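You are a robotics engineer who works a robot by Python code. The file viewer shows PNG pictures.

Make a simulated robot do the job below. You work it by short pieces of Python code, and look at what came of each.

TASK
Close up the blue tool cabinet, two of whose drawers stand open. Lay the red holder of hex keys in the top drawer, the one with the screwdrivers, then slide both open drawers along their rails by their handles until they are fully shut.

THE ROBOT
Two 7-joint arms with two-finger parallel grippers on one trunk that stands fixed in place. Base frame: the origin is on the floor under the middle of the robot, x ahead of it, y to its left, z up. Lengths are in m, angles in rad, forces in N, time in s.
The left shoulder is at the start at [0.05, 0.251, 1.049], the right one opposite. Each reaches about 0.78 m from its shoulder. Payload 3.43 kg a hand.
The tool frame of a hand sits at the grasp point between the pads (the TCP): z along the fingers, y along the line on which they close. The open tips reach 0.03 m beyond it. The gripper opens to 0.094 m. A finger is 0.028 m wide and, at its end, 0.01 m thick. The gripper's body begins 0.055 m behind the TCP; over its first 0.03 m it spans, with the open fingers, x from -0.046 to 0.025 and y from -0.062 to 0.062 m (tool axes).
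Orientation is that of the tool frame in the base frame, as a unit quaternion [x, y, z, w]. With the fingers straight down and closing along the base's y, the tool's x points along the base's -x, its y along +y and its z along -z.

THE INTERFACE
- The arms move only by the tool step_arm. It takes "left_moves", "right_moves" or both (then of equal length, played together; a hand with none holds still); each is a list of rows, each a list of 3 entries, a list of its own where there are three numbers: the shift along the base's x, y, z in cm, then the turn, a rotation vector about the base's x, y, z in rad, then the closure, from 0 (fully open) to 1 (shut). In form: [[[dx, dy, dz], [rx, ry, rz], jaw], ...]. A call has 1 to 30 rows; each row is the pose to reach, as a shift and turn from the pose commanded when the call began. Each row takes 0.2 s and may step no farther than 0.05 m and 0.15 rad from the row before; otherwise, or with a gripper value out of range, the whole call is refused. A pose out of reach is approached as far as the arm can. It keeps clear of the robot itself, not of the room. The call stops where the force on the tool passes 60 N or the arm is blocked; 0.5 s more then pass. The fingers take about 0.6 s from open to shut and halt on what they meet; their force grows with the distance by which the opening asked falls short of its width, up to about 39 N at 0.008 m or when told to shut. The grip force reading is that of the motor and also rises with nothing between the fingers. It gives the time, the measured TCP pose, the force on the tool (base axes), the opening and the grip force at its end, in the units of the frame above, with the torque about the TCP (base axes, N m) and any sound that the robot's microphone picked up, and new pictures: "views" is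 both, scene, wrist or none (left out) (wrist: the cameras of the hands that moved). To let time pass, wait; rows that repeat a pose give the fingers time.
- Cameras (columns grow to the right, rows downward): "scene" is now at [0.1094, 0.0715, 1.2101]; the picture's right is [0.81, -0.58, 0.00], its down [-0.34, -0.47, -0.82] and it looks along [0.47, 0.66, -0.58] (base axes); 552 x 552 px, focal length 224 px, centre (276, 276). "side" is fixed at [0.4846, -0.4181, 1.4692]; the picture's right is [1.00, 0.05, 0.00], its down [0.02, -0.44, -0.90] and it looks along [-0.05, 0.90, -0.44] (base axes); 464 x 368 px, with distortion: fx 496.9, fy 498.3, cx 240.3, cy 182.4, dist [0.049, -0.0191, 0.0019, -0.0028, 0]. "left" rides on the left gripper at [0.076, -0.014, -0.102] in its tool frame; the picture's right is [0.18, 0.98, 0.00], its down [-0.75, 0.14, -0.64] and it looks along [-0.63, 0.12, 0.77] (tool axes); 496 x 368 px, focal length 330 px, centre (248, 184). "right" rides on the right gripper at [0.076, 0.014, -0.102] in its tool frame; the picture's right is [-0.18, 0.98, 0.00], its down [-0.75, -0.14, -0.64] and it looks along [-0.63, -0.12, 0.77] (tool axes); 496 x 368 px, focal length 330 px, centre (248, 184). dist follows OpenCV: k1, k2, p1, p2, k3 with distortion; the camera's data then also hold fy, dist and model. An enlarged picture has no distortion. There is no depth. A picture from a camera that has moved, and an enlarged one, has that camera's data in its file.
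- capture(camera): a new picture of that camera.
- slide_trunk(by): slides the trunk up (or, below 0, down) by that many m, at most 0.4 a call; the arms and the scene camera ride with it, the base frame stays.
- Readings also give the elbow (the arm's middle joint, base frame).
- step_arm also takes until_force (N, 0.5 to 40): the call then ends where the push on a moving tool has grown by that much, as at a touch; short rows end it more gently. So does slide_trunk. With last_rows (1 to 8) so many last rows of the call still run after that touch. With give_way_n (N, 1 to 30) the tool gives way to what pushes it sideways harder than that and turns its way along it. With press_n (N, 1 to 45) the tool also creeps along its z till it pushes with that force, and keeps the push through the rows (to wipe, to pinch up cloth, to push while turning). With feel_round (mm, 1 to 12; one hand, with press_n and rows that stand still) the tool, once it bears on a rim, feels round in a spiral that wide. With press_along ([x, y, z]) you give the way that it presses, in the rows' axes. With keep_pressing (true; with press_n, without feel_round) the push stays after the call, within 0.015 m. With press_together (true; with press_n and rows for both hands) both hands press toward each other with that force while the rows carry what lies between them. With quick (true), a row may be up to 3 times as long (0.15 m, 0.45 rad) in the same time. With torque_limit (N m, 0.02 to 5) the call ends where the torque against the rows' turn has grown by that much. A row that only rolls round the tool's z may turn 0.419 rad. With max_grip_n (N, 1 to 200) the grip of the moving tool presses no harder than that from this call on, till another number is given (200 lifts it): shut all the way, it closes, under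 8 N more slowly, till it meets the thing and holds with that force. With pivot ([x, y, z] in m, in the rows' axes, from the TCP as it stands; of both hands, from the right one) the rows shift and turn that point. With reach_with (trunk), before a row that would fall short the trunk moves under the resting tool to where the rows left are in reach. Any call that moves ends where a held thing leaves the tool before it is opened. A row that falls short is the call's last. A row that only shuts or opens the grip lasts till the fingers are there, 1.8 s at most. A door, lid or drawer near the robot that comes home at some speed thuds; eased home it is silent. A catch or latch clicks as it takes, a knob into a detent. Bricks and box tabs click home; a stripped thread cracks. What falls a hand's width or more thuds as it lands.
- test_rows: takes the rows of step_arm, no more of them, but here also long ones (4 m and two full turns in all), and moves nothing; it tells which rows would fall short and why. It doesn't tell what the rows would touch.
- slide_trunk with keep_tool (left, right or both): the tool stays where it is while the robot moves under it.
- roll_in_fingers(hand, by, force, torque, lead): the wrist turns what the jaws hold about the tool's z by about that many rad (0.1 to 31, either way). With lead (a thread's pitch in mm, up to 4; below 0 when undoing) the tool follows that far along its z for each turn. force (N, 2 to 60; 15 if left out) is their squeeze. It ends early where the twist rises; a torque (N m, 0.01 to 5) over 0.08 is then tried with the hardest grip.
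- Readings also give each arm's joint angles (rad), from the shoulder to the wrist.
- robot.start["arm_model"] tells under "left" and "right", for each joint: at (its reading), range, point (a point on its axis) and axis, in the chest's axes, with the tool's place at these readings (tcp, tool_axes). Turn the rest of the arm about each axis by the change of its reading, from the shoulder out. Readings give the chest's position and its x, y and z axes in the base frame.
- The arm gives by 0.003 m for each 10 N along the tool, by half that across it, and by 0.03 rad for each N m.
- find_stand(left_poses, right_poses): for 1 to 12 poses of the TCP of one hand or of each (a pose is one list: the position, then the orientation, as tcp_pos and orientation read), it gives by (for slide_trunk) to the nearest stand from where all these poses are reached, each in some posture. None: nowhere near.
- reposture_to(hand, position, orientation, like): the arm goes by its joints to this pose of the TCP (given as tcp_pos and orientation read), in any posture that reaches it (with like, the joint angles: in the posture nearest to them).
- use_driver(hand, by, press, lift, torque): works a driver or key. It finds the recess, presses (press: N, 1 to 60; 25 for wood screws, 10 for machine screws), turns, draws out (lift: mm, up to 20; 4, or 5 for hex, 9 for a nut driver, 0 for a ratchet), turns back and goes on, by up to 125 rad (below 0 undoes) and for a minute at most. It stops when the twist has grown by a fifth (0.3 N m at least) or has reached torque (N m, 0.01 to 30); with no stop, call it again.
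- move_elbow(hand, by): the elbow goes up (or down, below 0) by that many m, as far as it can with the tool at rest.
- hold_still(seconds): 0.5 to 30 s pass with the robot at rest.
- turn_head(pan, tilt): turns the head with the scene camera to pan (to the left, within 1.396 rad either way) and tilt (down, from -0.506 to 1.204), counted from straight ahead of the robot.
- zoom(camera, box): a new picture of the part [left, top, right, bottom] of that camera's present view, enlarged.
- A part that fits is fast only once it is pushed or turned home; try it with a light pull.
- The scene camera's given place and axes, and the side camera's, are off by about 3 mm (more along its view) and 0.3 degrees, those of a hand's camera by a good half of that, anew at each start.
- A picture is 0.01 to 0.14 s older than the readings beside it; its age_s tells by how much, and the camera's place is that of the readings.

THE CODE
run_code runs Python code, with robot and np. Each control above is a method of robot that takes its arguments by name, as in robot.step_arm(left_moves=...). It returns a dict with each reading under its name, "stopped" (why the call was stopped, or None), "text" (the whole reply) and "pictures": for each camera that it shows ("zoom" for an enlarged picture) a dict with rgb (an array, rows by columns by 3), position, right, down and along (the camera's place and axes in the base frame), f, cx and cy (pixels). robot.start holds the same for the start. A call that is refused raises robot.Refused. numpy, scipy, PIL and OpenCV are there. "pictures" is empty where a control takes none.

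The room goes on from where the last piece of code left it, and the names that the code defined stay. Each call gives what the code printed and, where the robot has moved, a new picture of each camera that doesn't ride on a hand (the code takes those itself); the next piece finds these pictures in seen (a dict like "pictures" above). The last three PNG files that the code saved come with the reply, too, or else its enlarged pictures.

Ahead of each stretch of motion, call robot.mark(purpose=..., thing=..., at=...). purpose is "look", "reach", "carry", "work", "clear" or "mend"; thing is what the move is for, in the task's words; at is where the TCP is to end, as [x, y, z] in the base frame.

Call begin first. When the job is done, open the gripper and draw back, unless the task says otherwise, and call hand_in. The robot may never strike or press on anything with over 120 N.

Request:
begin()

```text
The code runs in /workdir/runs/start0.
clock: 0.0
left_tcp_pos: [0.2299, 0.3322, 1.1818]
left_orientation: [-0.001, 1.0, 0.001, 0.0]
left_force: [-0.7, 0.1, 0.2]
left_ft_torque: [0.02, 0.03, 0.03]
left_grip_width: 0.0941
left_grip_force: 0.0
left_joint angles: [0.216, 2.21, 0.62, 1.876, -0.604, 2.011, -2.457]
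left_elbow: [0.0256, 0.4811, 1.2339]
right_tcp_pos: [0.3344, 0.0671, 1.2128]
right_orientation: [0.0, 1.0, 0.001, 0.0]
right_force: [0.6, -0.6, 0.6]
right_ft_torque: [-0.02, 0.01, 0.02]
right_grip_width: 0.0938
right_grip_force: 0.0
right_joint angles: [2.431, -0.211, -1.504, 0.813, -0.819, 2.011, -1.911]
right_elbow: [0.2354, -0.1691, 1.2688]
trunk travel left (down, up): [-0.264, 0.167]
chest position: [0.0009, 0.0012, 1.0485]
chest axes: [[1.0, 0.0004, 0.0], [-0.0004, 1.0, 0.0], [0.0, 0.0, 1.0]]
head pan, tilt: [0.949, 0.618]
at 0 s; pictures: scene, side
```

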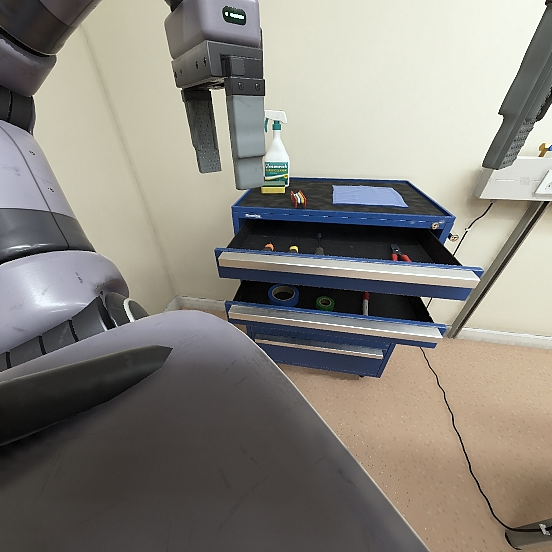

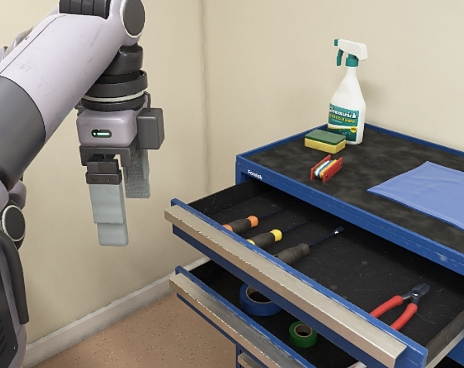

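```python
import json
print(robot.start.keys())
for k,v in robot.start['pictures'].items():
    print(k, {kk:vv for kk,vv in v.items() if kk!='rgb'})
print(robot.start['arm_model'])
z1=robot.zoom(camera='scene', box=[200,100,500,400])
z2=robot.zoom(camera='scene', box=[255,160,335,240])
z3=robot.zoom(camera='side', box=[285,125,370,200])
for z in (z1,z2,z3):
    print({kk:(vv if kk!='rgb' else vv.shape) for kk,vv in z['pictures']['zoom'].items()})
```

```text
dict_keys(['stopped', 'text', 'clock', 'left_tcp_pos', 'left_orientation', 'left_force', 'left_ft_torque', 'left_grip_width', 'left_grip_force', 'left_joint angles', 'left_elbow', 'right_tcp_pos', 'right_orientation', 'right_force', 'right_ft_torque', 'right_grip_width', 'right_grip_force', 'right_joint angles', 'right_elbow', 'trunk travel left (down, up)', 'chest position', 'chest axes', 'head pan, tilt', 'pictures', 'arm_model'])
scene {'position': array([0.1094, 0.0715, 1.2101]), 'right': array([ 0.8138, -0.5812,  0.    ]), 'down': array([-0.3363, -0.4708, -0.8156]), 'along': array([ 0.474 ,  0.6637, -0.5786]), 'f': 223.5, 'cx': 276.0, 'cy': 276.0, 'age_s': 0.111}
right {'position': array([0.2576, 0.0795, 1.3162]), 'right': array([1.821e-01, 9.833e-01, 8.000e-04]), 'down': array([ 0.7548, -0.1403,  0.6409]), 'along': array([ 0.6303, -0.1161, -0.7677]), 'f': 329.7, 'cx': 248.0, 'cy': 184.0, 'age_s': 0.097}
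left {'position': array([0.1535, 0.3172, 1.2874]), 'right': array([-0.1861,  0.9825, -0.0022]), 'down': array([0.7525, 0.144 , 0.6427]), 'along': array([ 0.6318,  0.1179, -0.7662]), 'f': 329.7, 'cx': 248.0, 'cy': 184.0, 'age_s': 0.111}
side {'position': array([ 0.4846, -0.4181,  1.4692]), 'right': array([0.9987, 0.0506, 0.    ]), 'down': array([ 0.0223, -0.4398, -0.8978]), 'along': array([-0.0454,  0.8967, -0.4404]), 'f': 496.9, 'cx': 240.3, 'cy': 182.4, 'fy': 498.3, 'dist': array([ 0.049 , -0.0191,  0.0019, -0.0028,  0.    ]), 'model': 'radial', 'age_s': 0.096}
{'left': {'at': [0.21642, 2.20889, 0.61907, 1.8764, -0.60458, 2.00992, -2.4569], 'range': [[-1.15192, 2.96706], [-0.40143, 2.56563], [-2.56563, 2.56563], [0.03491, 2.51327], [-2.86234, 2.86234], [-2.00713, 2.00713], [-3.00197, 3.00197]], 'point': [[0.05, 0.1867, 0.0], [0.05, 0.2511, 0.0], [0.0386, 0.3228, 0.0519], [0.0258, 0.4833, 0.1857], [0.0922, 0.4438, 0.2399], [0.2296, 0.332, 0.3233], [0.2297, 0.3319, 0.2683]], 'axis': [[0.0, -1.0, 0.0], [0.9767, 0.0, 0.2148], [0.128, -0.8032, -0.5818], [0.7072, 0.4852, -0.5143], [-0.7016, 0.5713, -0.4258], [0.6314, 0.7754, 0.0], [-0.0006, 0.0004, 1.0]], 'slides': [False, False, False, False, False, False, False], 'tcp': [0.2297, 0.3319, 0.1333], 'tool_axes': [[-1.0, -0.0012, -0.0006], [-0.0012, 1.0, -0.0004], [0.0006, -0.0004, -1.0]]}, 'right': {'at': [2.43194, -0.21118, -1.50378, 0.81367, -0.81856, 2.00992, -1.91131], 'range': [[-1.15192, 2.96706], [-0.40143, 2.56563], [-2.56563, 2.56563], [0.03491, 2.51327], [-2.86234, 2.86234], [-2.00713, 2.00713], [-3.00197, 3.00197]], 'point': [[0.05, -0.1867, 0.0], [0.05, -0.2511, 0.0], [0.1069, -0.2324, 0.0662], [0.2359, -0.1693, 0.2184], [0.2755, -0.101, 0.27], [0.3346, 0.066, 0.3535], [0.3346, 0.0661, 0.2985]], 'axis': [[0.0, -1.0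, 0.0], [0.7585, 0.0, -0.6516], [0.6372, 0.2096, 0.7417], [-0.7477, -0.0655, 0.6608], [0.3017, 0.853, 0.4259], [-0.9428, 0.3333, 0.0003], [0.0, 0.0009, -1.0]], 'slides': [False, False, False, False, False, False, False], 'tcp': [0.3346, 0.0662, 0.1635], 'tool_axes': [[-1.0, -0.0007, 0.0], [-0.0007, 1.0, 0.0009], [0.0, 0.0009, -1.0]]}}
{'position': array([0.1094, 0.0715, 1.2101]), 'right': array([ 0.8138, -0.5812,  0.    ]), 'down': array([-0.3363, -0.4708, -0.8156]), 'along': array([ 0.474 ,  0.6637, -0.5786]), 'f': 411.3, 'cx': 139.8, 'cy': 323.8, 'age_s': 0.111, 'rgb': (552, 552, 3)}
{'position': array([0.1094, 0.0715, 1.2101]), 'right': array([ 0.8138, -0.5812,  0.    ]), 'down': array([-0.3363, -0.4708, -0.8156]), 'along': array([ 0.474 ,  0.6637, -0.5786]), 'f': 1542.3, 'cx': 144.9, 'cy': 800.4, 'age_s': 0.111, 'rgb': (552, 552, 3)}
{'position': array([ 0.4846, -0.4181,  1.4692]), 'right': array([0.9987, 0.0506, 0.    ]), 'down': array([ 0.0223, -0.4398, -0.8978]), 'along': array([-0.0454,  0.8967, -0.4404]), 'f': 2483.0, 'cx': -203.6, 'cy': 286.1, 'age_s': 0.096, 'rgb': (374, 464, 3)}
at 0 s; pictures: 002_zoom.png, 003_zoom.png, 004_zoom.png
```

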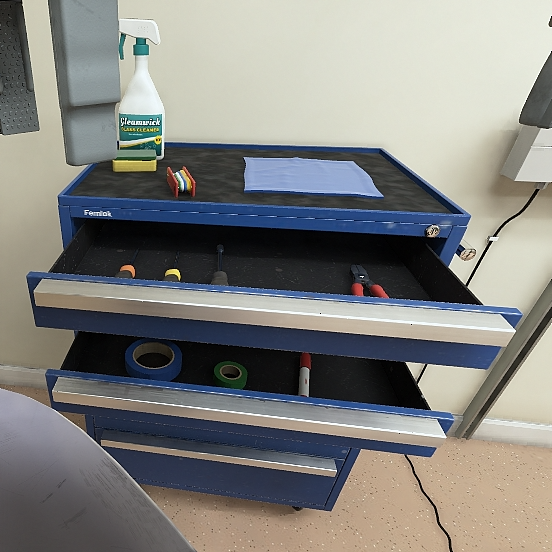

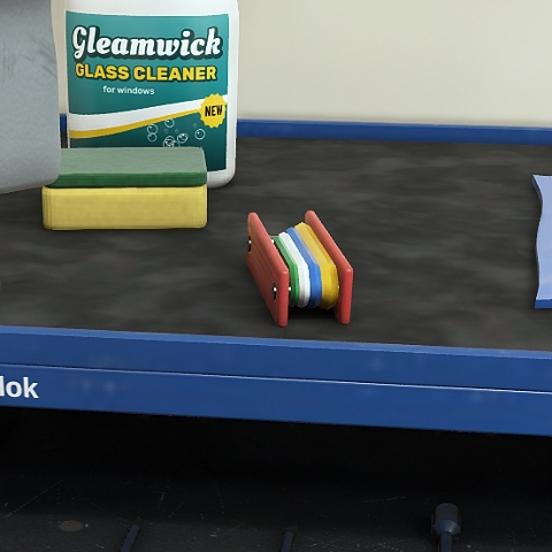

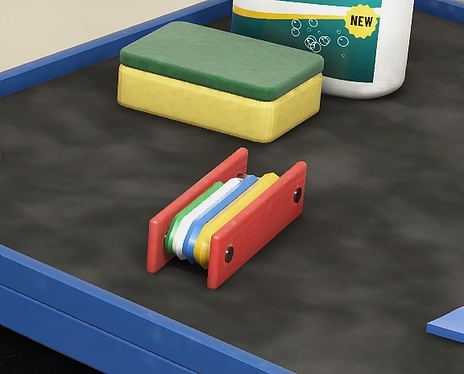

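```python
from PIL import Image
import cv2
zs_holder=z2['pictures']['zoom']; zd_holder=z3['pictures']['zoom']; zs_cab=z1['pictures']['zoom']
def save(p,name,scale=1):
    im=Image.fromarray(p['rgb'])
    if scale!=1: im=im.resize((int(im.width*scale),int(im.height*scale)),Image.LANCZOS)
    im.save(name)
save(robot.start['pictures']['left'],'l0.png',2)
save(robot.start['pictures']['right'],'r0.png',2)
z4=robot.zoom(camera='side', box=[150,119,464,368]); zd_cab=z4['pictures']['zoom']
save(zd_cab,'side_cab.png',2)
```

```text
at 0 s; pictures: l0.png, r0.png, side_cab.png
```

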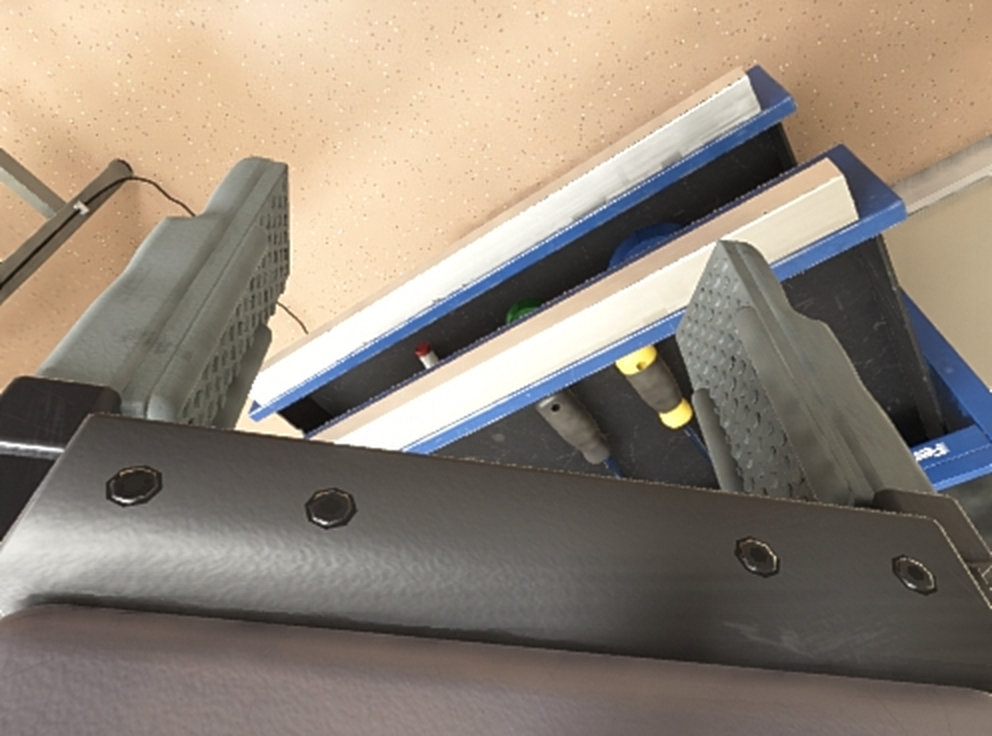

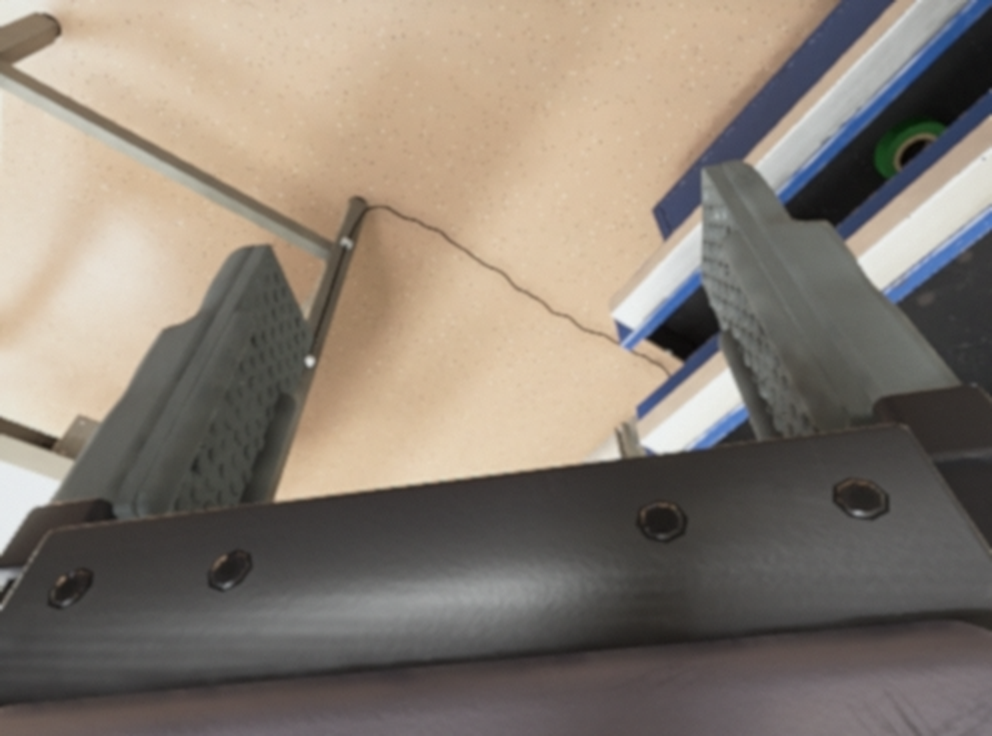

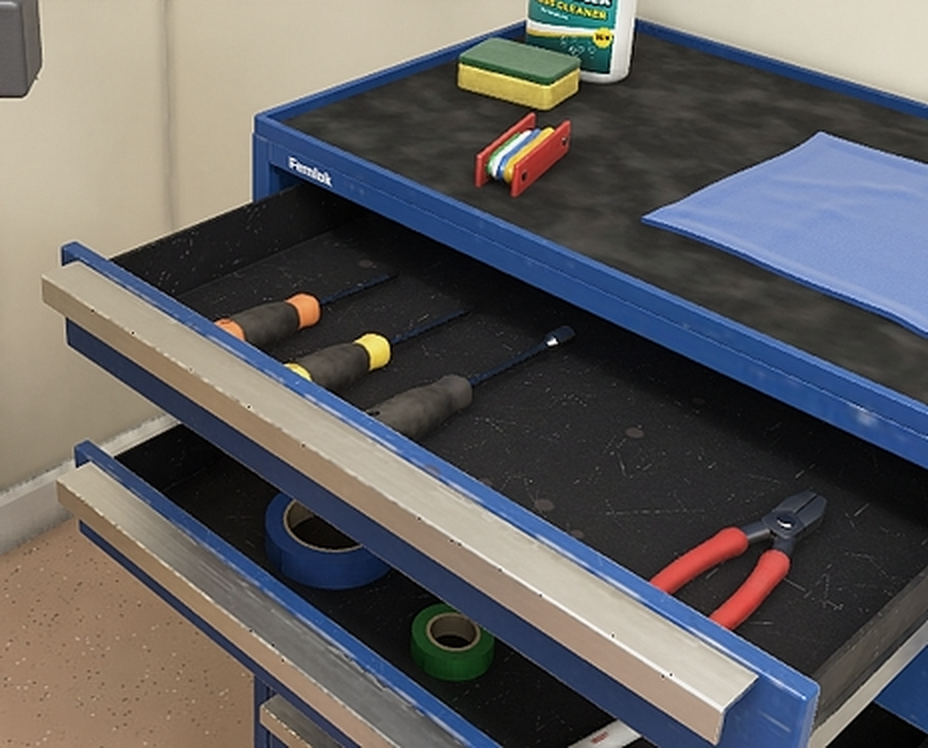

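```python
def ray(p,u,v):
    if 'dist' in p and p.get('dist') is not None:
        K=np.array([[p['f'],0,p['cx']],[0,p['fy'],p['cy']],[0,0,1]])
        x,y=cv2.undistortPoints(np.array([[[u,v]]],float),K,np.array(p['dist']))[0,0]
    else:
        x,y=(u-p['cx'])/p['f'],(v-p['cy'])/p['f']
    d=x*np.array(p['right'])+y*np.array(p['down'])+np.array(p['along'])
    return np.array(p['position'],float), d/np.linalg.norm(d)
def tri(*rs):
    A=np.zeros((3,3));b=np.zeros(3)
    for o,d in rs:
        M=np.eye(3)-np.outer(d,d);A+=M;b+=M@o
    x=np.linalg.solve(A,b)
    e=[np.linalg.norm(np.cross(x-o,d)) for o,d in rs]
    return x,np.array(e)
def onz(r,z):
    o,d=r; return o+d*(z-o[2])/d[2]
def proj(p,X):
    q=np.array(X)-p['position']
    x,y,z=q@p['right'],q@p['down'],q@p['along']
    x/=z;y/=z
    if 'dist' in p:
        k1,k2,p1,p2,k3=p['dist'];r2=x*x+y*y;s=1+k1*r2+k2*r2*r2+k3*r2**3
        x,y=x*s+2*p1*x*y+p2*(r2+2*x*x),y*s+p1*(r2+2*y*y)+2*p2*x*y
        return np.array([p['cx']+p['f']*x,p['cy']+p['fy']*y])
    return np.array([p['cx']+p['f']*x,p['cy']+p['f']*y])
np.set_printoptions(precision=4,suppress=True)
pairs={'L near top':((283,270),(154,220)),'L near bot':((282,326),(151,272)),'L far top':((252,213),(244,149)),
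'R near top':((347,268),(216,237)),'R near bot':((345,323),(212,288)),'R far top':((310,210),(302,162))}
H={}
for k,(a,b) in pairs.items():
    H[k],e=tri(ray(zs_holder,*a),ray(zd_holder,*b)); print(k,H[k],e)
def zoom(cam,box,name=None,scale=1):
    p=robot.zoom(camera=cam,box=box)['pictures']['zoom']
    if name: save(p,name,scale)
    return p
za=zoom('scene',[205,190,305,290],'a.png',1.6)
zb=zoom('scene',[395,190,495,290],'b.png',1.6)
zc=zoom('side',[155,140,275,250],'c.png',2)
print(za['rgb'].shape,zc['rgb'].shape)
```

```text
L near top [0.5975 0.6407 0.9892] [0.0015 0.0015]
L near bot [0.5978 0.6397 0.9626] [0.0013 0.0013]
L far top [0.6487 0.7279 0.9893] [0.0016 0.0016]
R near top [0.6247 0.6253 0.9888] [0.0019 0.0019]
R near bot [0.6247 0.624  0.9629] [0.0015 0.0015]
R far top [0.675  0.7115 0.9902] [0.0018 0.0018]
(552, 552, 3) (374, 464, 3)
at 0 s; pictures: a.png, b.png, c.png
```

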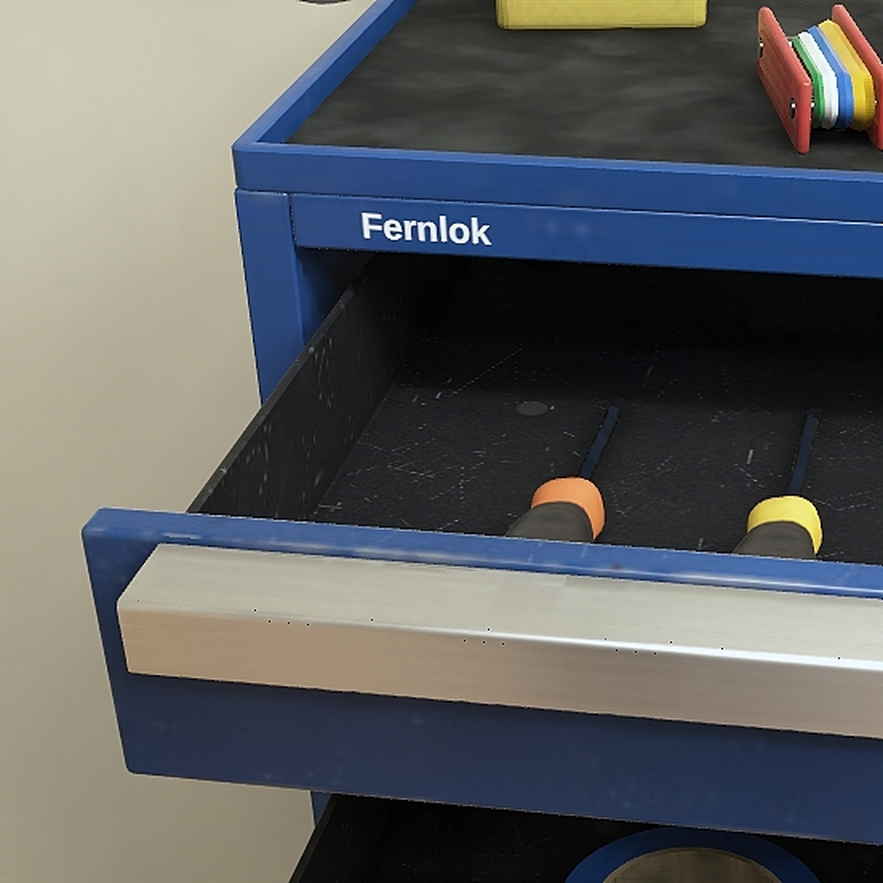

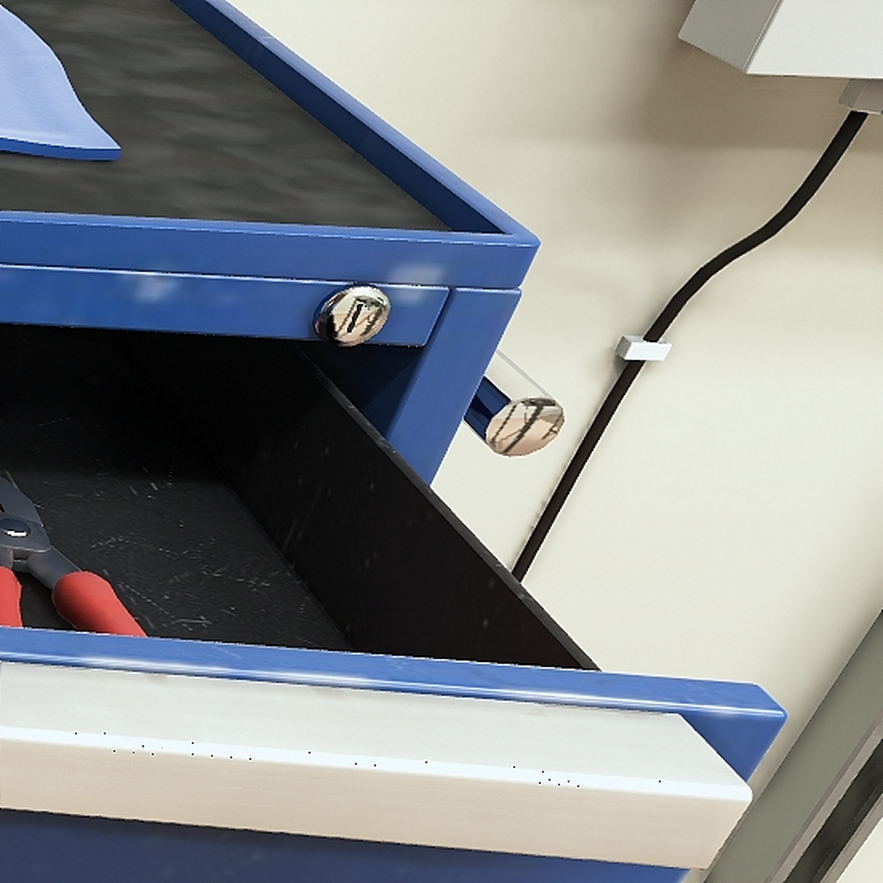

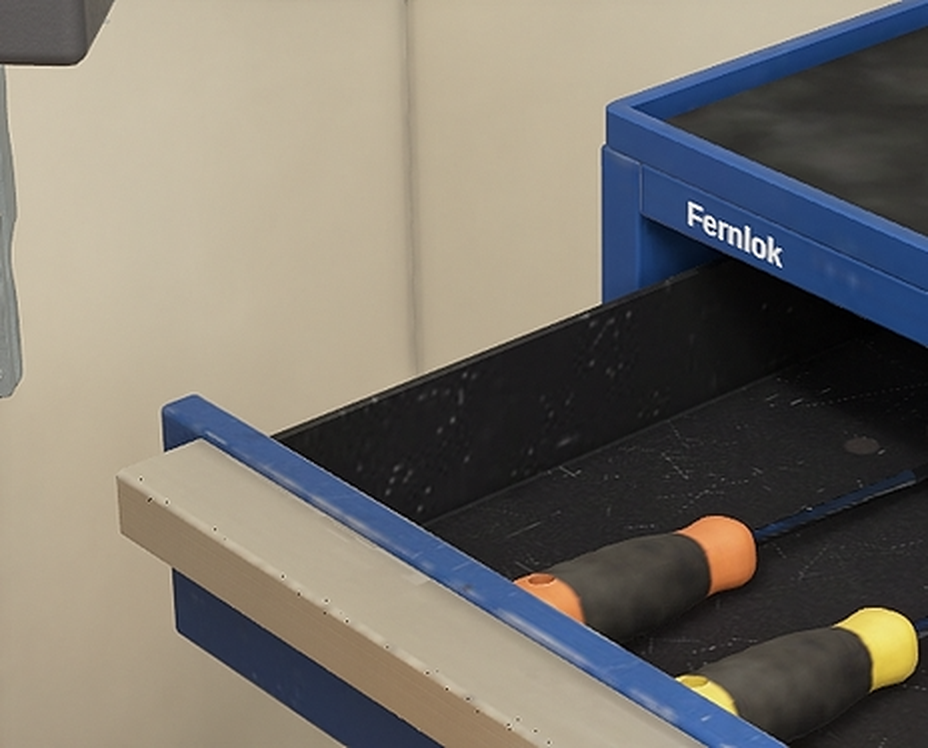

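```python
zd=zoom('side',[354,280,464,368],'a.png',2)
ze=zoom('side',[155,255,265,343],'b.png',2)
zf=zoom('scene',[215,270,315,370],'c.png',1.6)
```

```text
at 0 s; pictures: a.png, b.png, c.png
```

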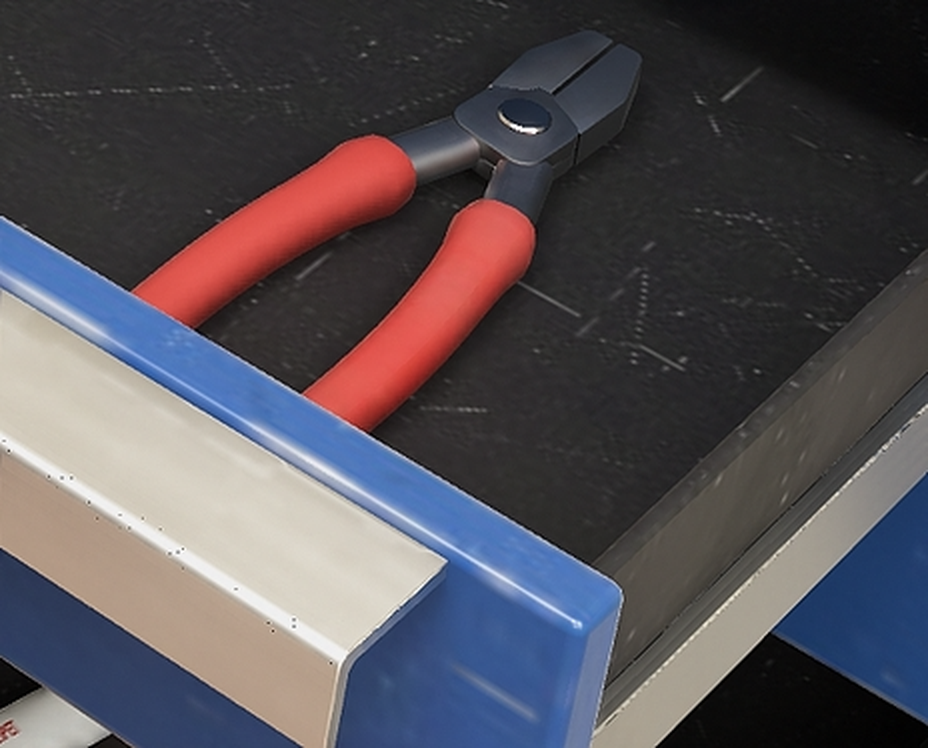

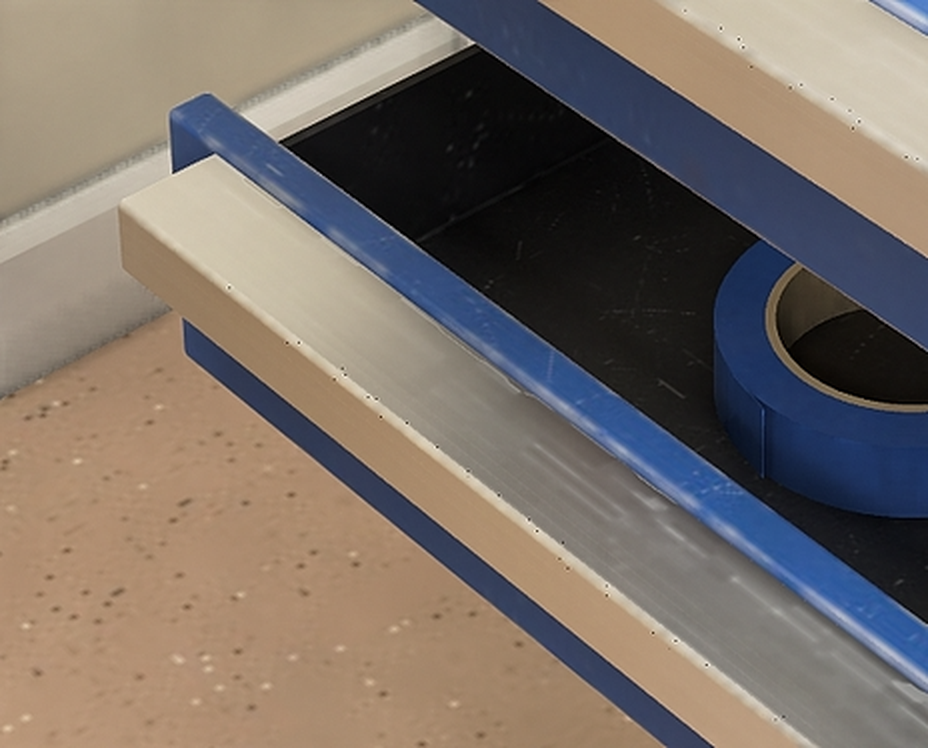

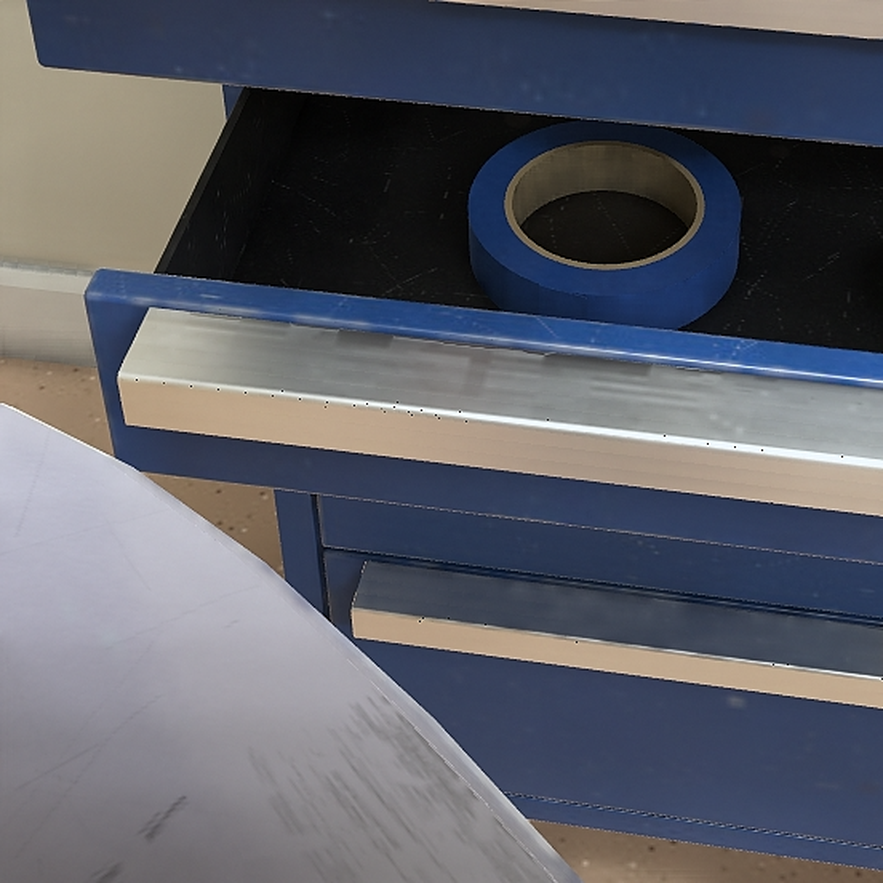

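```python
zg=zoom('scene',[360,285,460,385],'a2.png',1.6)
zh=zoom('scene',[300,205,420,325],'b2.png',1.6)
zi=zoom('side',[260,190,440,333],'c2.png',2)
```

```text
at 0 s; pictures: a2.png, b2.png, c2.png
```

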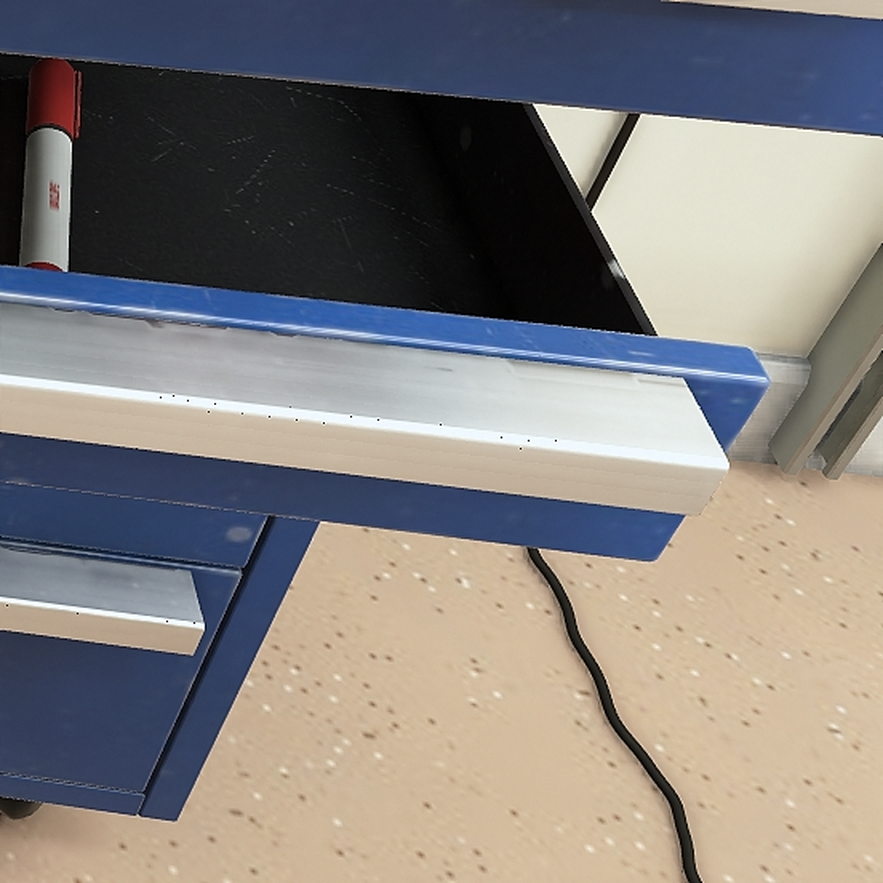

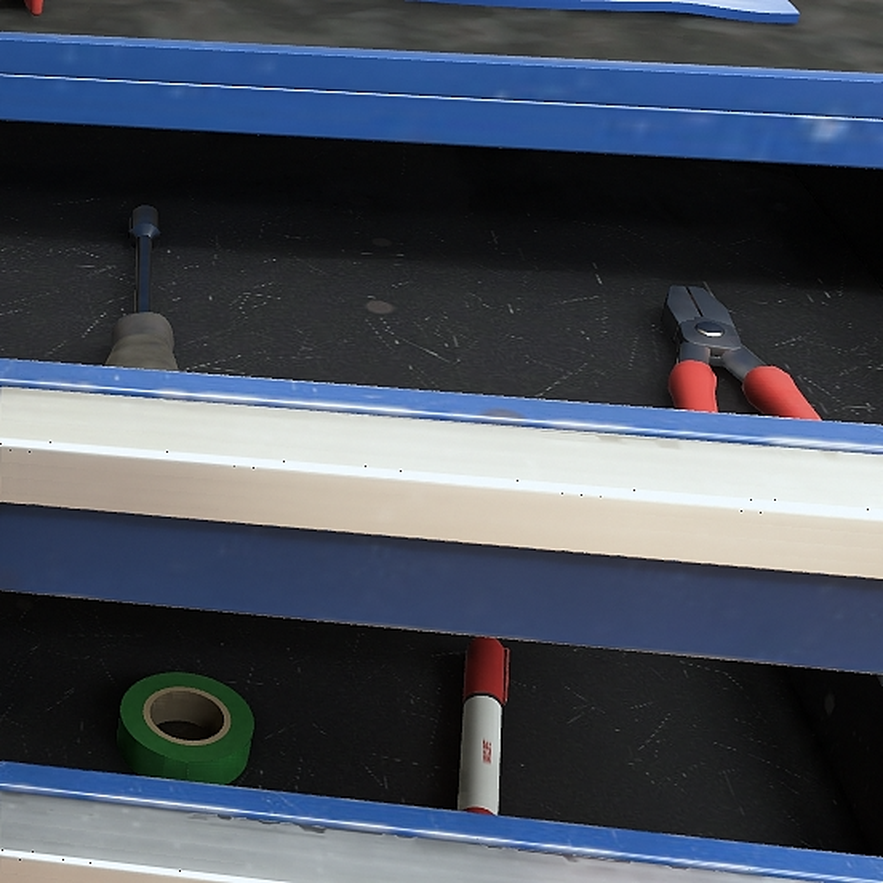

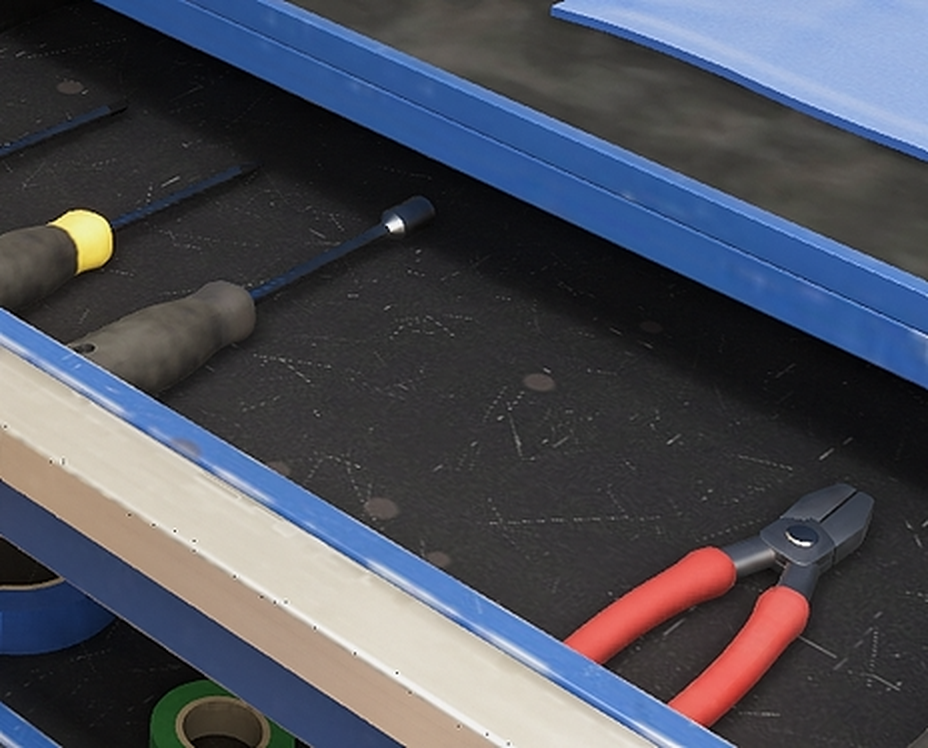

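```python
def R(p,uv,s): return ray(p,uv[0]/s,uv[1]/s)
P={}
def T(name,*rs):
    P[name],e=tri(*rs); print(name,P[name],e)
l0=robot.start['pictures']['left']; r0=robot.start['pictures']['right']
T('cab top FL',R(za,(233,149),1.6),R(zc,(608,108),2))
T('cab post top FL',R(za,(236,190),1.6),R(zc,(603,148),2))
T('cab open TL',R(za,(297,247),1.6),R(zc,(641,214),2))
T('d1 front TL',R(za,(82,530),1.6),R(zc,(163,408),2),R(l0,(906,207),2))
T('d1 front BL',R(za,(128,772),1.6),R(zc,(177,631),2),R(l0,(842,144),2))
T('d1 h TL back',R(za,(160,545),1.6),R(zc,(200,439),2),R(l0,(859,219),2))
T('d1 h TL front',R(za,(118,601),1.6),R(zc,(118,474),2),R(l0,(843,173),2))
T('d1 h BL front',R(za,(128,671),1.6),R(zc,(121,531),2),R(l0,(829,158),2))
T('d1 front TR',R(zb,(786,716),1.6),R(zd,(582,632),2))
T('d1 front TR back',R(zb,(757,684),1.6),R(zd,(622,586),2))
T('d1 h TR back',R(zb,(680,714),1.6),R(zd,(446,561),2))
T('d1 h TR front',R(zb,(751,793),1.6),R(zd,(340,660),2))
T('d2 front TL',R(zf,(85,294),1.6),R(ze,(171,110),2),R(l0,(795,101),2))
T('d2 h TL back',R(zf,(150,308),1.6),R(ze,(215,155),2),R(l0,(762,110),2))
T('d2 h TL front',R(zf,(118,375),1.6),R(ze,(120,205),2),R(l0,(748,76),2))
T('d2 h BL front',R(zf,(126,424),1.6),R(ze,(123,268),2),R(l0,(740,67),2))
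T('d2 front TR',R(zg,(770,381),1.6),R(l0,(249,413),2),R(r0,(622,344),2))
T('d2 h TR front',R(zg,(728,464),1.6),R(l0,(251,388),2),R(r0,(612,312),2))
T('floor spot',R(zh,(380,307),1.6),R(zi,(539,382),2))
T('floor spot2',R(za,(531,408),1.6),R(zc,(862,446),2))
T('pliers pin',R(zh,(709,328),1.6),R(zi,(800,533),2))
T('nutdriver tip',R(zh,(145,222),1.6),R(zi,(410,215),2))
T('nutdriver neck',R(zh,(143,318),1.6),R(zi,(250,297),2))
T('cloth corner',R(zs_cab,(244,190),1),R(zi,(552,6),2))
```

```text
cab top FL [0.4151 0.7521 0.9699] [0.0002 0.0002]
cab post top FL [0.4133 0.7494 0.9551] [0.0006 0.0006]
cab open TL [0.4284 0.7339 0.9347] [0.0002 0.0002]
d1 front TL [0.2773 0.5811 0.9312] [0.0017 0.003  0.0044]
d1 front BL [0.2765 0.5781 0.8445] [0.0005 0.002  0.0024]
d1 h TL back [0.292  0.5606 0.93  ] [0.001  0.0016 0.0023]
d1 h TL front [0.2686 0.5375 0.9294] [0.0001 0.0015 0.0015]
d1 h BL front [0.2683 0.538  0.9071] [0.0009 0.0015 0.002 ]
d1 front TR [0.7215 0.1358 0.9308] [0.0026 0.0026]
d1 front TR back [0.7306 0.1454 0.9321] [0.0024 0.0024]
d1 h TR back [0.7025 0.1519 0.9302] [0.0025 0.0025]
d1 h TR front [0.6793 0.1289 0.9291] [0.0025 0.0025]
d2 front TL [0.2781 0.5806 0.745 ] [0.0012 0.0038 0.0043]
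d2 h TL back [0.2924 0.5598 0.7444] [0.001  0.0022 0.0015]
d2 h TL front [0.2696 0.5377 0.7431] [0.001  0.003  0.0022]
d2 h BL front [0.2692 0.5373 0.7211] [0.0011 0.0028 0.0023]
d2 front TR [0.7163 0.1363 0.7493] [0.0022 0.0017 0.002 ]
d2 h TR front [0.6899 0.1322 0.7324] [0.0044 0.0048 0.0069]
floor spot [0.7028 0.4659 0.8553] [0.0022 0.0022]
floor spot2 [0.5133 0.7049 0.855 ] [0.0012 0.0012]
pliers pin [0.7773 0.3554 0.8694] [0.0026 0.0026]
nutdriver tip [0.6637 0.5781 0.8652] [0.0023 0.0023]
nutdriver neck [0.5869 0.502  0.8695] [0.0027 0.0027]
cloth corner [0.7163 0.5852 0.9675] [0.0021 0.0021]
at 0 s; pictures: none, as the robot has not moved
```

```python
from scipy.spatial.transform import Rotation as Rot, Slerp
from PIL import ImageDraw
U=np.array([1,-1,0])/np.sqrt(2); W=np.array([1,1,0])/np.sqrt(2); Z=np.array([0,0,1.])
for k,v in {**P,**H}.items(): print(k, np.array([v@U,v@W,v[2]]))
zj=zoom('side',[20,20,220,260])
im=Image.fromarray(zj['rgb']); s=2.4; im=im.resize((int(im.width*s),int(im.height*s)),Image.LANCZOS); d=ImageDraw.Draw(im)
tp=np.array(robot.start['right_tcp_pos']); Rr=Rot.from_quat(robot.start['right_orientation'])
for z in [0.03,0,-0.055,-0.085,-0.12,-0.15,-0.19]:
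    for x in [-0.06,-0.04,-0.02,0,0.02,0.04,0.076]:
        u,v=proj(zj,tp+Rr.apply([x,0,z]))*s; d.ellipse([u-2,v-2,u+2,v+2],fill='red')
im.save('a.png')
zk=zoom('scene',[120,0,320,200],'b.png',1.6)
```

```text
cab top FL [-0.2383  0.8253  0.9699]
cab post top FL [-0.2376  0.8221  0.9551]
cab open TL [-0.216   0.8219  0.9347]
d1 front TL [-0.2148  0.607   0.9312]
d1 front BL [-0.2133  0.6043  0.8445]
d1 h TL back [-0.1899  0.6029  0.93  ]
d1 h TL front [-0.1901  0.57    0.9294]
d1 h BL front [-0.1907  0.5702  0.9071]
d1 front TR [0.4141 0.6062 0.9308]
d1 front TR back [0.4138 0.6195 0.9321]
d1 h TR back [0.3893 0.6042 0.9302]
d1 h TR front [0.3892 0.5715 0.9291]
d2 front TL [-0.2139  0.6072  0.745 ]
d2 h TL back [-0.1891  0.6026  0.7444]
d2 h TL front [-0.1896  0.5708  0.7431]
d2 h BL front [-0.1896  0.5703  0.7211]
d2 front TR [0.4102 0.6029 0.7493]
d2 h TR front [0.3943 0.5813 0.7324]
floor spot [0.1675 0.8264 0.8553]
floor spot2 [-0.1355  0.8614  0.855 ]
pliers pin [0.2983 0.801  0.8694]
nutdriver tip [0.0605 0.8781 0.8652]
nutdriver neck [0.06   0.77   0.8695]
cloth corner [0.0927 0.9203 0.9675]
L near top [-0.0305  0.8756  0.9892]
L near bot [-0.0296  0.875   0.9626]
L far top [-0.056   0.9734  0.9893]
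R near top [-0.0004  0.8839  0.9888]
R near bot [0.0005 0.8829 0.9629]
R far top [-0.0258  0.9804  0.9902]
at 0 s; pictures: a.png, b.png
```

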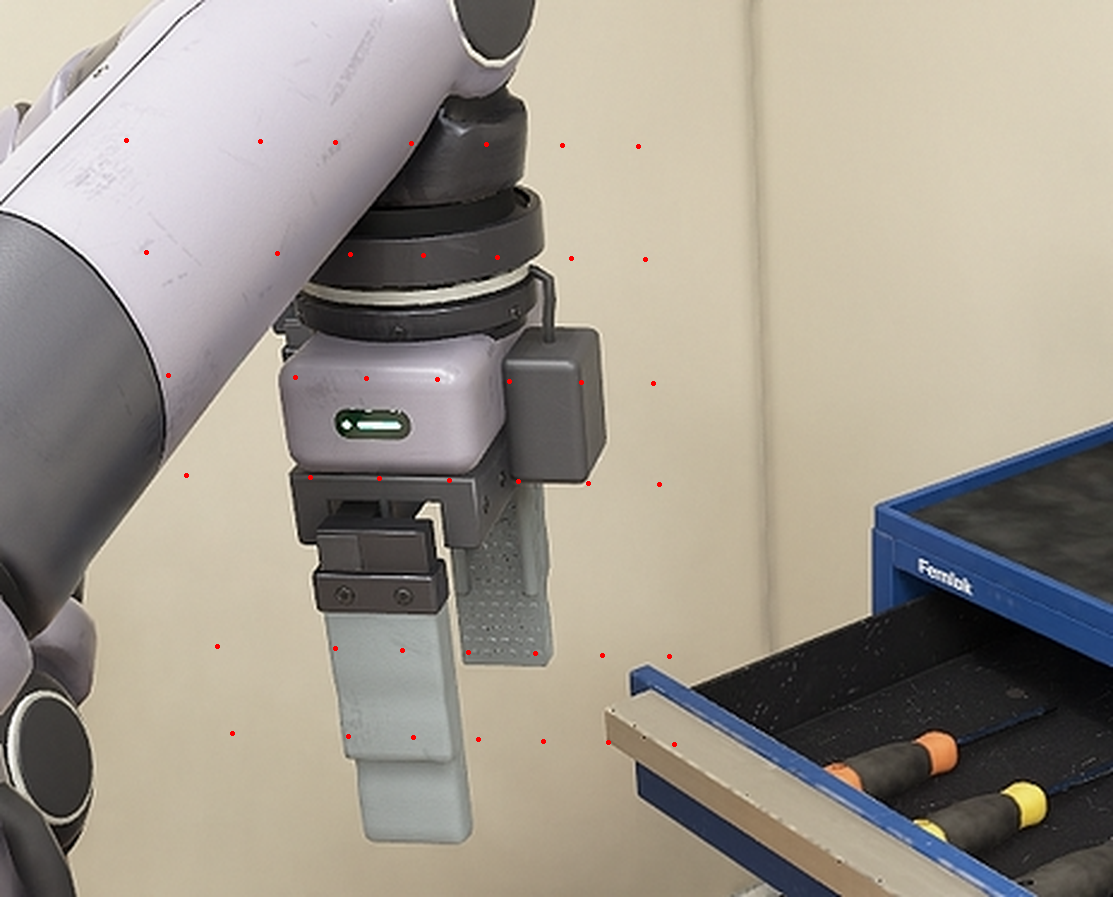

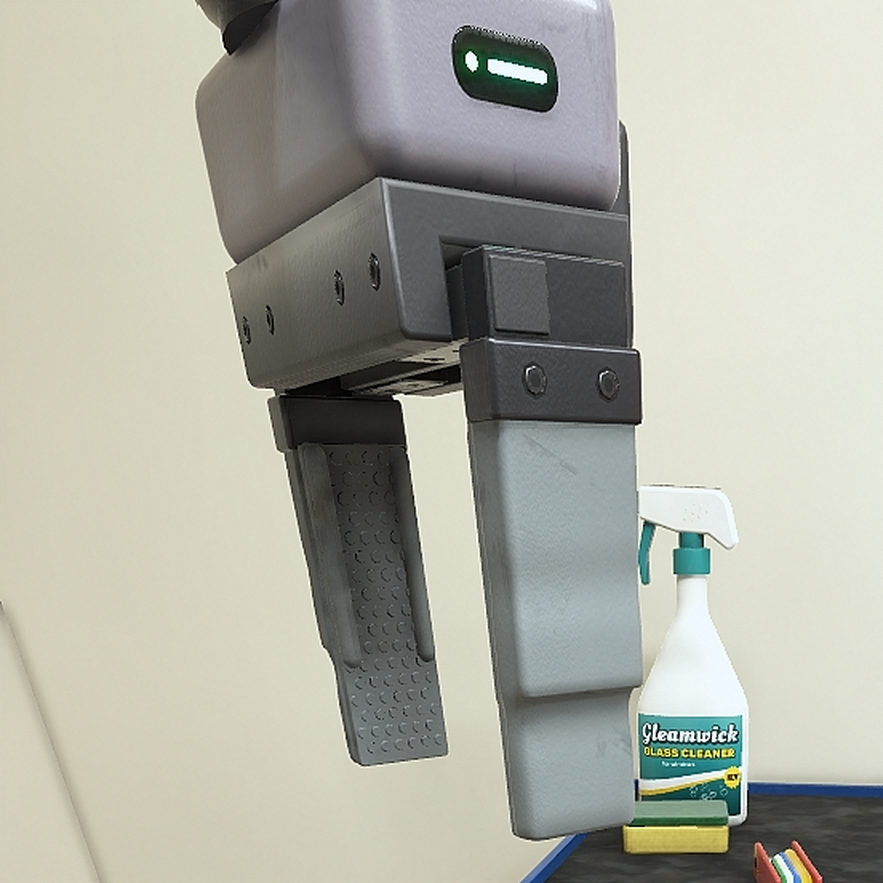

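```python
from scipy.optimize import least_squares
AM=robot.start['arm_model']['left']
q0=np.array(AM['at']); rng=np.array(AM['range']); pts=np.array(AM['point']); axs=np.array(AM['axis']); axs/=np.linalg.norm(axs,axis=1)[:,None]
chest0=np.array(robot.start['chest position'])
def fk(q,chest=chest0):
    Rm=np.eye(3);t=np.zeros(3);js=[]
    for i in range(7):
        js.append(Rm@pts[i]+t+chest)
        Ri=Rot.from_rotvec(axs[i]*(q[i]-q0[i])).as_matrix()
        t=t+Rm@(pts[i]-Ri@pts[i]);Rm=Rm@Ri
    return Rm@np.array(AM['tcp'])+t+chest, Rot.from_matrix(Rm@np.array(AM['tool_axes']).T), np.array(js)
def ik(p,r,qi,chest=chest0,wreg=0.003):
    def f(q):
        pp,rr,_=fk(q,chest)
        return np.r_[pp-p,0.2*(rr*r.inv()).as_rotvec(),wreg*(q-qi)]
    s=least_squares(f,np.clip(qi,rng[:,0]+1e-3,rng[:,1]-1e-3),bounds=(rng[:,0],rng[:,1]))
    return s.x,np.linalg.norm(s.fun[:6])
def ori(az,tilt,camtop=True):
    a=np.radians(az);t=np.radians(tilt)
    h=np.array([np.cos(a),np.sin(a),0])
    z=h*np.sin(t)-Z*np.cos(t); x=h*np.cos(t)+Z*np.sin(t)
    if not camtop: x=-x
    return Rot.from_matrix(np.c_[x,np.cross(z,x),z])
hc=np.mean([H[k] for k in ['L near top','L far top','R near top','R far top']],axis=0)
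hd=(H['L far top']+H['R far top']-H['L near top']-H['R near top']); hd[2]=0; hd/=np.linalg.norm(hd)
haz=np.degrees(np.arctan2(hd[1],hd[0])); print(hc,haz)
for off in [0.02,0.03,0.04]:
  for t in [35,40,45,50,55]:
    p=hc-off*hd; p[2]=0.997
    r=ori(haz,t)
    res=robot.find_stand(left_poses=[list(p)+list(r.as_quat())])
    wr=p-0.19*r.apply([0,0,1])
    print(off,t,np.linalg.norm((wr-[0.0509,0.2523,1.0485])[:2]).round(3),np.linalg.norm((wr-[0.0509,0.2523,1.0485])).round(3),res['text'][:150])
```

```text
[0.6365 0.6763 0.9894] 59.66734948048606
0.02 35 0.607 0.616 by: None
0.02 40 0.596 0.603 by: None
0.02 45 0.585 0.591 by: None
0.02 50 0.575 0.58 by: None
0.02 55 0.567 0.57 by: None
0.03 35 0.598 0.607 by: None
0.03 40 0.587 0.594 by: None
0.03 45 0.576 0.582 by: None
0.03 50 0.567 0.571 by: None
0.03 55 0.558 0.561 by: None
0.04 35 0.59 0.599 by: None
0.04 40 0.578 0.586 by: None
0.04 45 0.568 0.574 by: None
0.04 50 0.558 0.563 by: None
0.04 55 0.55 0.553 by: 0.0
at 0 s; pictures: scene, side
```

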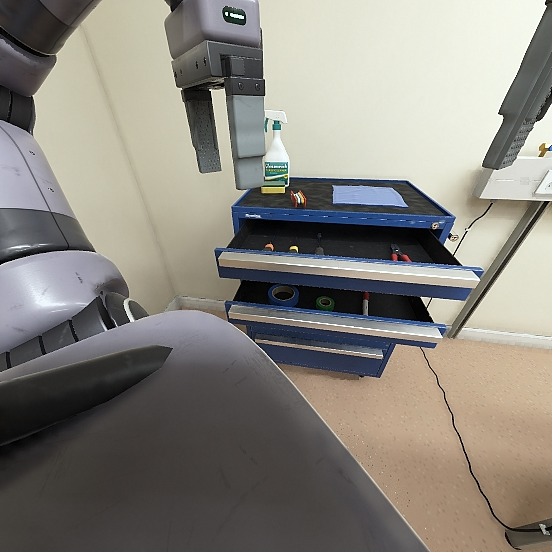

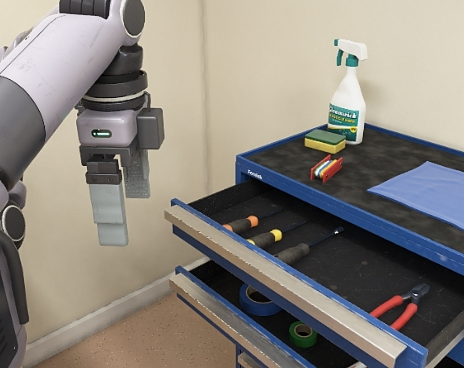

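```python
for q4 in [0.035,0.1,0.2,0.3,0.4,0.5,0.6,0.8]:
    q=q0.copy();q[3]=q4;_,_,js=fk(q);print(q4,np.linalg.norm(js[5]-js[1]))
p_start=np.array(robot.start['left_tcp_pos']); r_start=Rot.from_quat(robot.start['left_orientation'])
for camtop in (True,False):
  for off,t in [(0.03,45),(0.03,50),(0.04,45),(0.04,50),(0.03,55),(0.04,55),(0.03,60)]:
    p=hc-off*hd; p[2]=0.997
    r=ori(haz,t,camtop)
    res=robot.test_rows(left_moves=[[list((p-p_start)*100),list((r*r_start.inv()).as_rotvec()),0.3]])
    print(camtop,off,t,res['text'][:500])
```

```text
0.035 0.5862752217962736
0.1 0.5869312575727004
0.2 0.5867303873202532
0.3 0.5850633887412523
0.4 0.5819344318306041
0.5 0.577351343775046
0.6 0.5713255895710329
0.8 0.5550099525865236
True 0.03 45 left hand would fall short: row 1 (row 1: joint 6, 7 at its end (1 is at the shoulder); short by 0.439 m and 1.78 rad; another posture of the arm reaches the last pose; with reach_with the robot looks for a place from which the rows are in reach)
True 0.03 50 left hand would fall short: row 1 (row 1: joint 6, 7 at its end (1 is at the shoulder); short by 0.439 m and 1.798 rad; another posture of the arm reaches the last pose; with reach_with the robot looks for a place from which the rows are in reach)
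True 0.04 45 left hand would fall short: row 1 (row 1: joint 6, 7 at its end (1 is at the shoulder); short by 0.431 m and 1.78 rad; another posture of the arm reaches the last pose; with reach_with the robot looks for a place from which the rows are in reach)
True 0.04 50 left hand would fall short: row 1 (row 1: joint 6, 7 at its end (1 is at the shoulder); short by 0.431 m and 1.798 rad; another posture of the arm reaches the last pose; with reach_with the robot looks for a place from which the rows are in reach)
True 0.03 55 left hand would fall short: row 1 (row 1: joint 6, 7 at its end (1 is at the shoulder); short by 0.438 m and 1.815 rad; another posture of the arm reaches the last pose; with reach_with the robot looks for a place from which the rows are in reach)
True 0.04 55 left hand would fall short: row 1 (row 1: joint 6, 7 at its end (1 is at the shoulder); short by 0.429 m and 1.815 rad; another posture of the arm reaches the last pose; with reach_with the robot looks for a place from which the rows are in reach)
True 0.03 60 left hand would fall short: row 1 (row 1: joint 6, 7 at its end (1 is at the shoulder); short by 0.436 m and 1.833 rad; another posture of the arm reaches the last pose; with reach_with the robot looks for a place from which the rows are in reach)
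False 0.03 45 every row is in reach
False 0.03 50 every row is in reach
False 0.04 45 every row is in reach
False 0.04 50 every row is in reach
False 0.03 55 every row is in reach
False 0.04 55 every row is in reach
False 0.03 60 every row is in reach
at 0 s; pictures: scene, side
```

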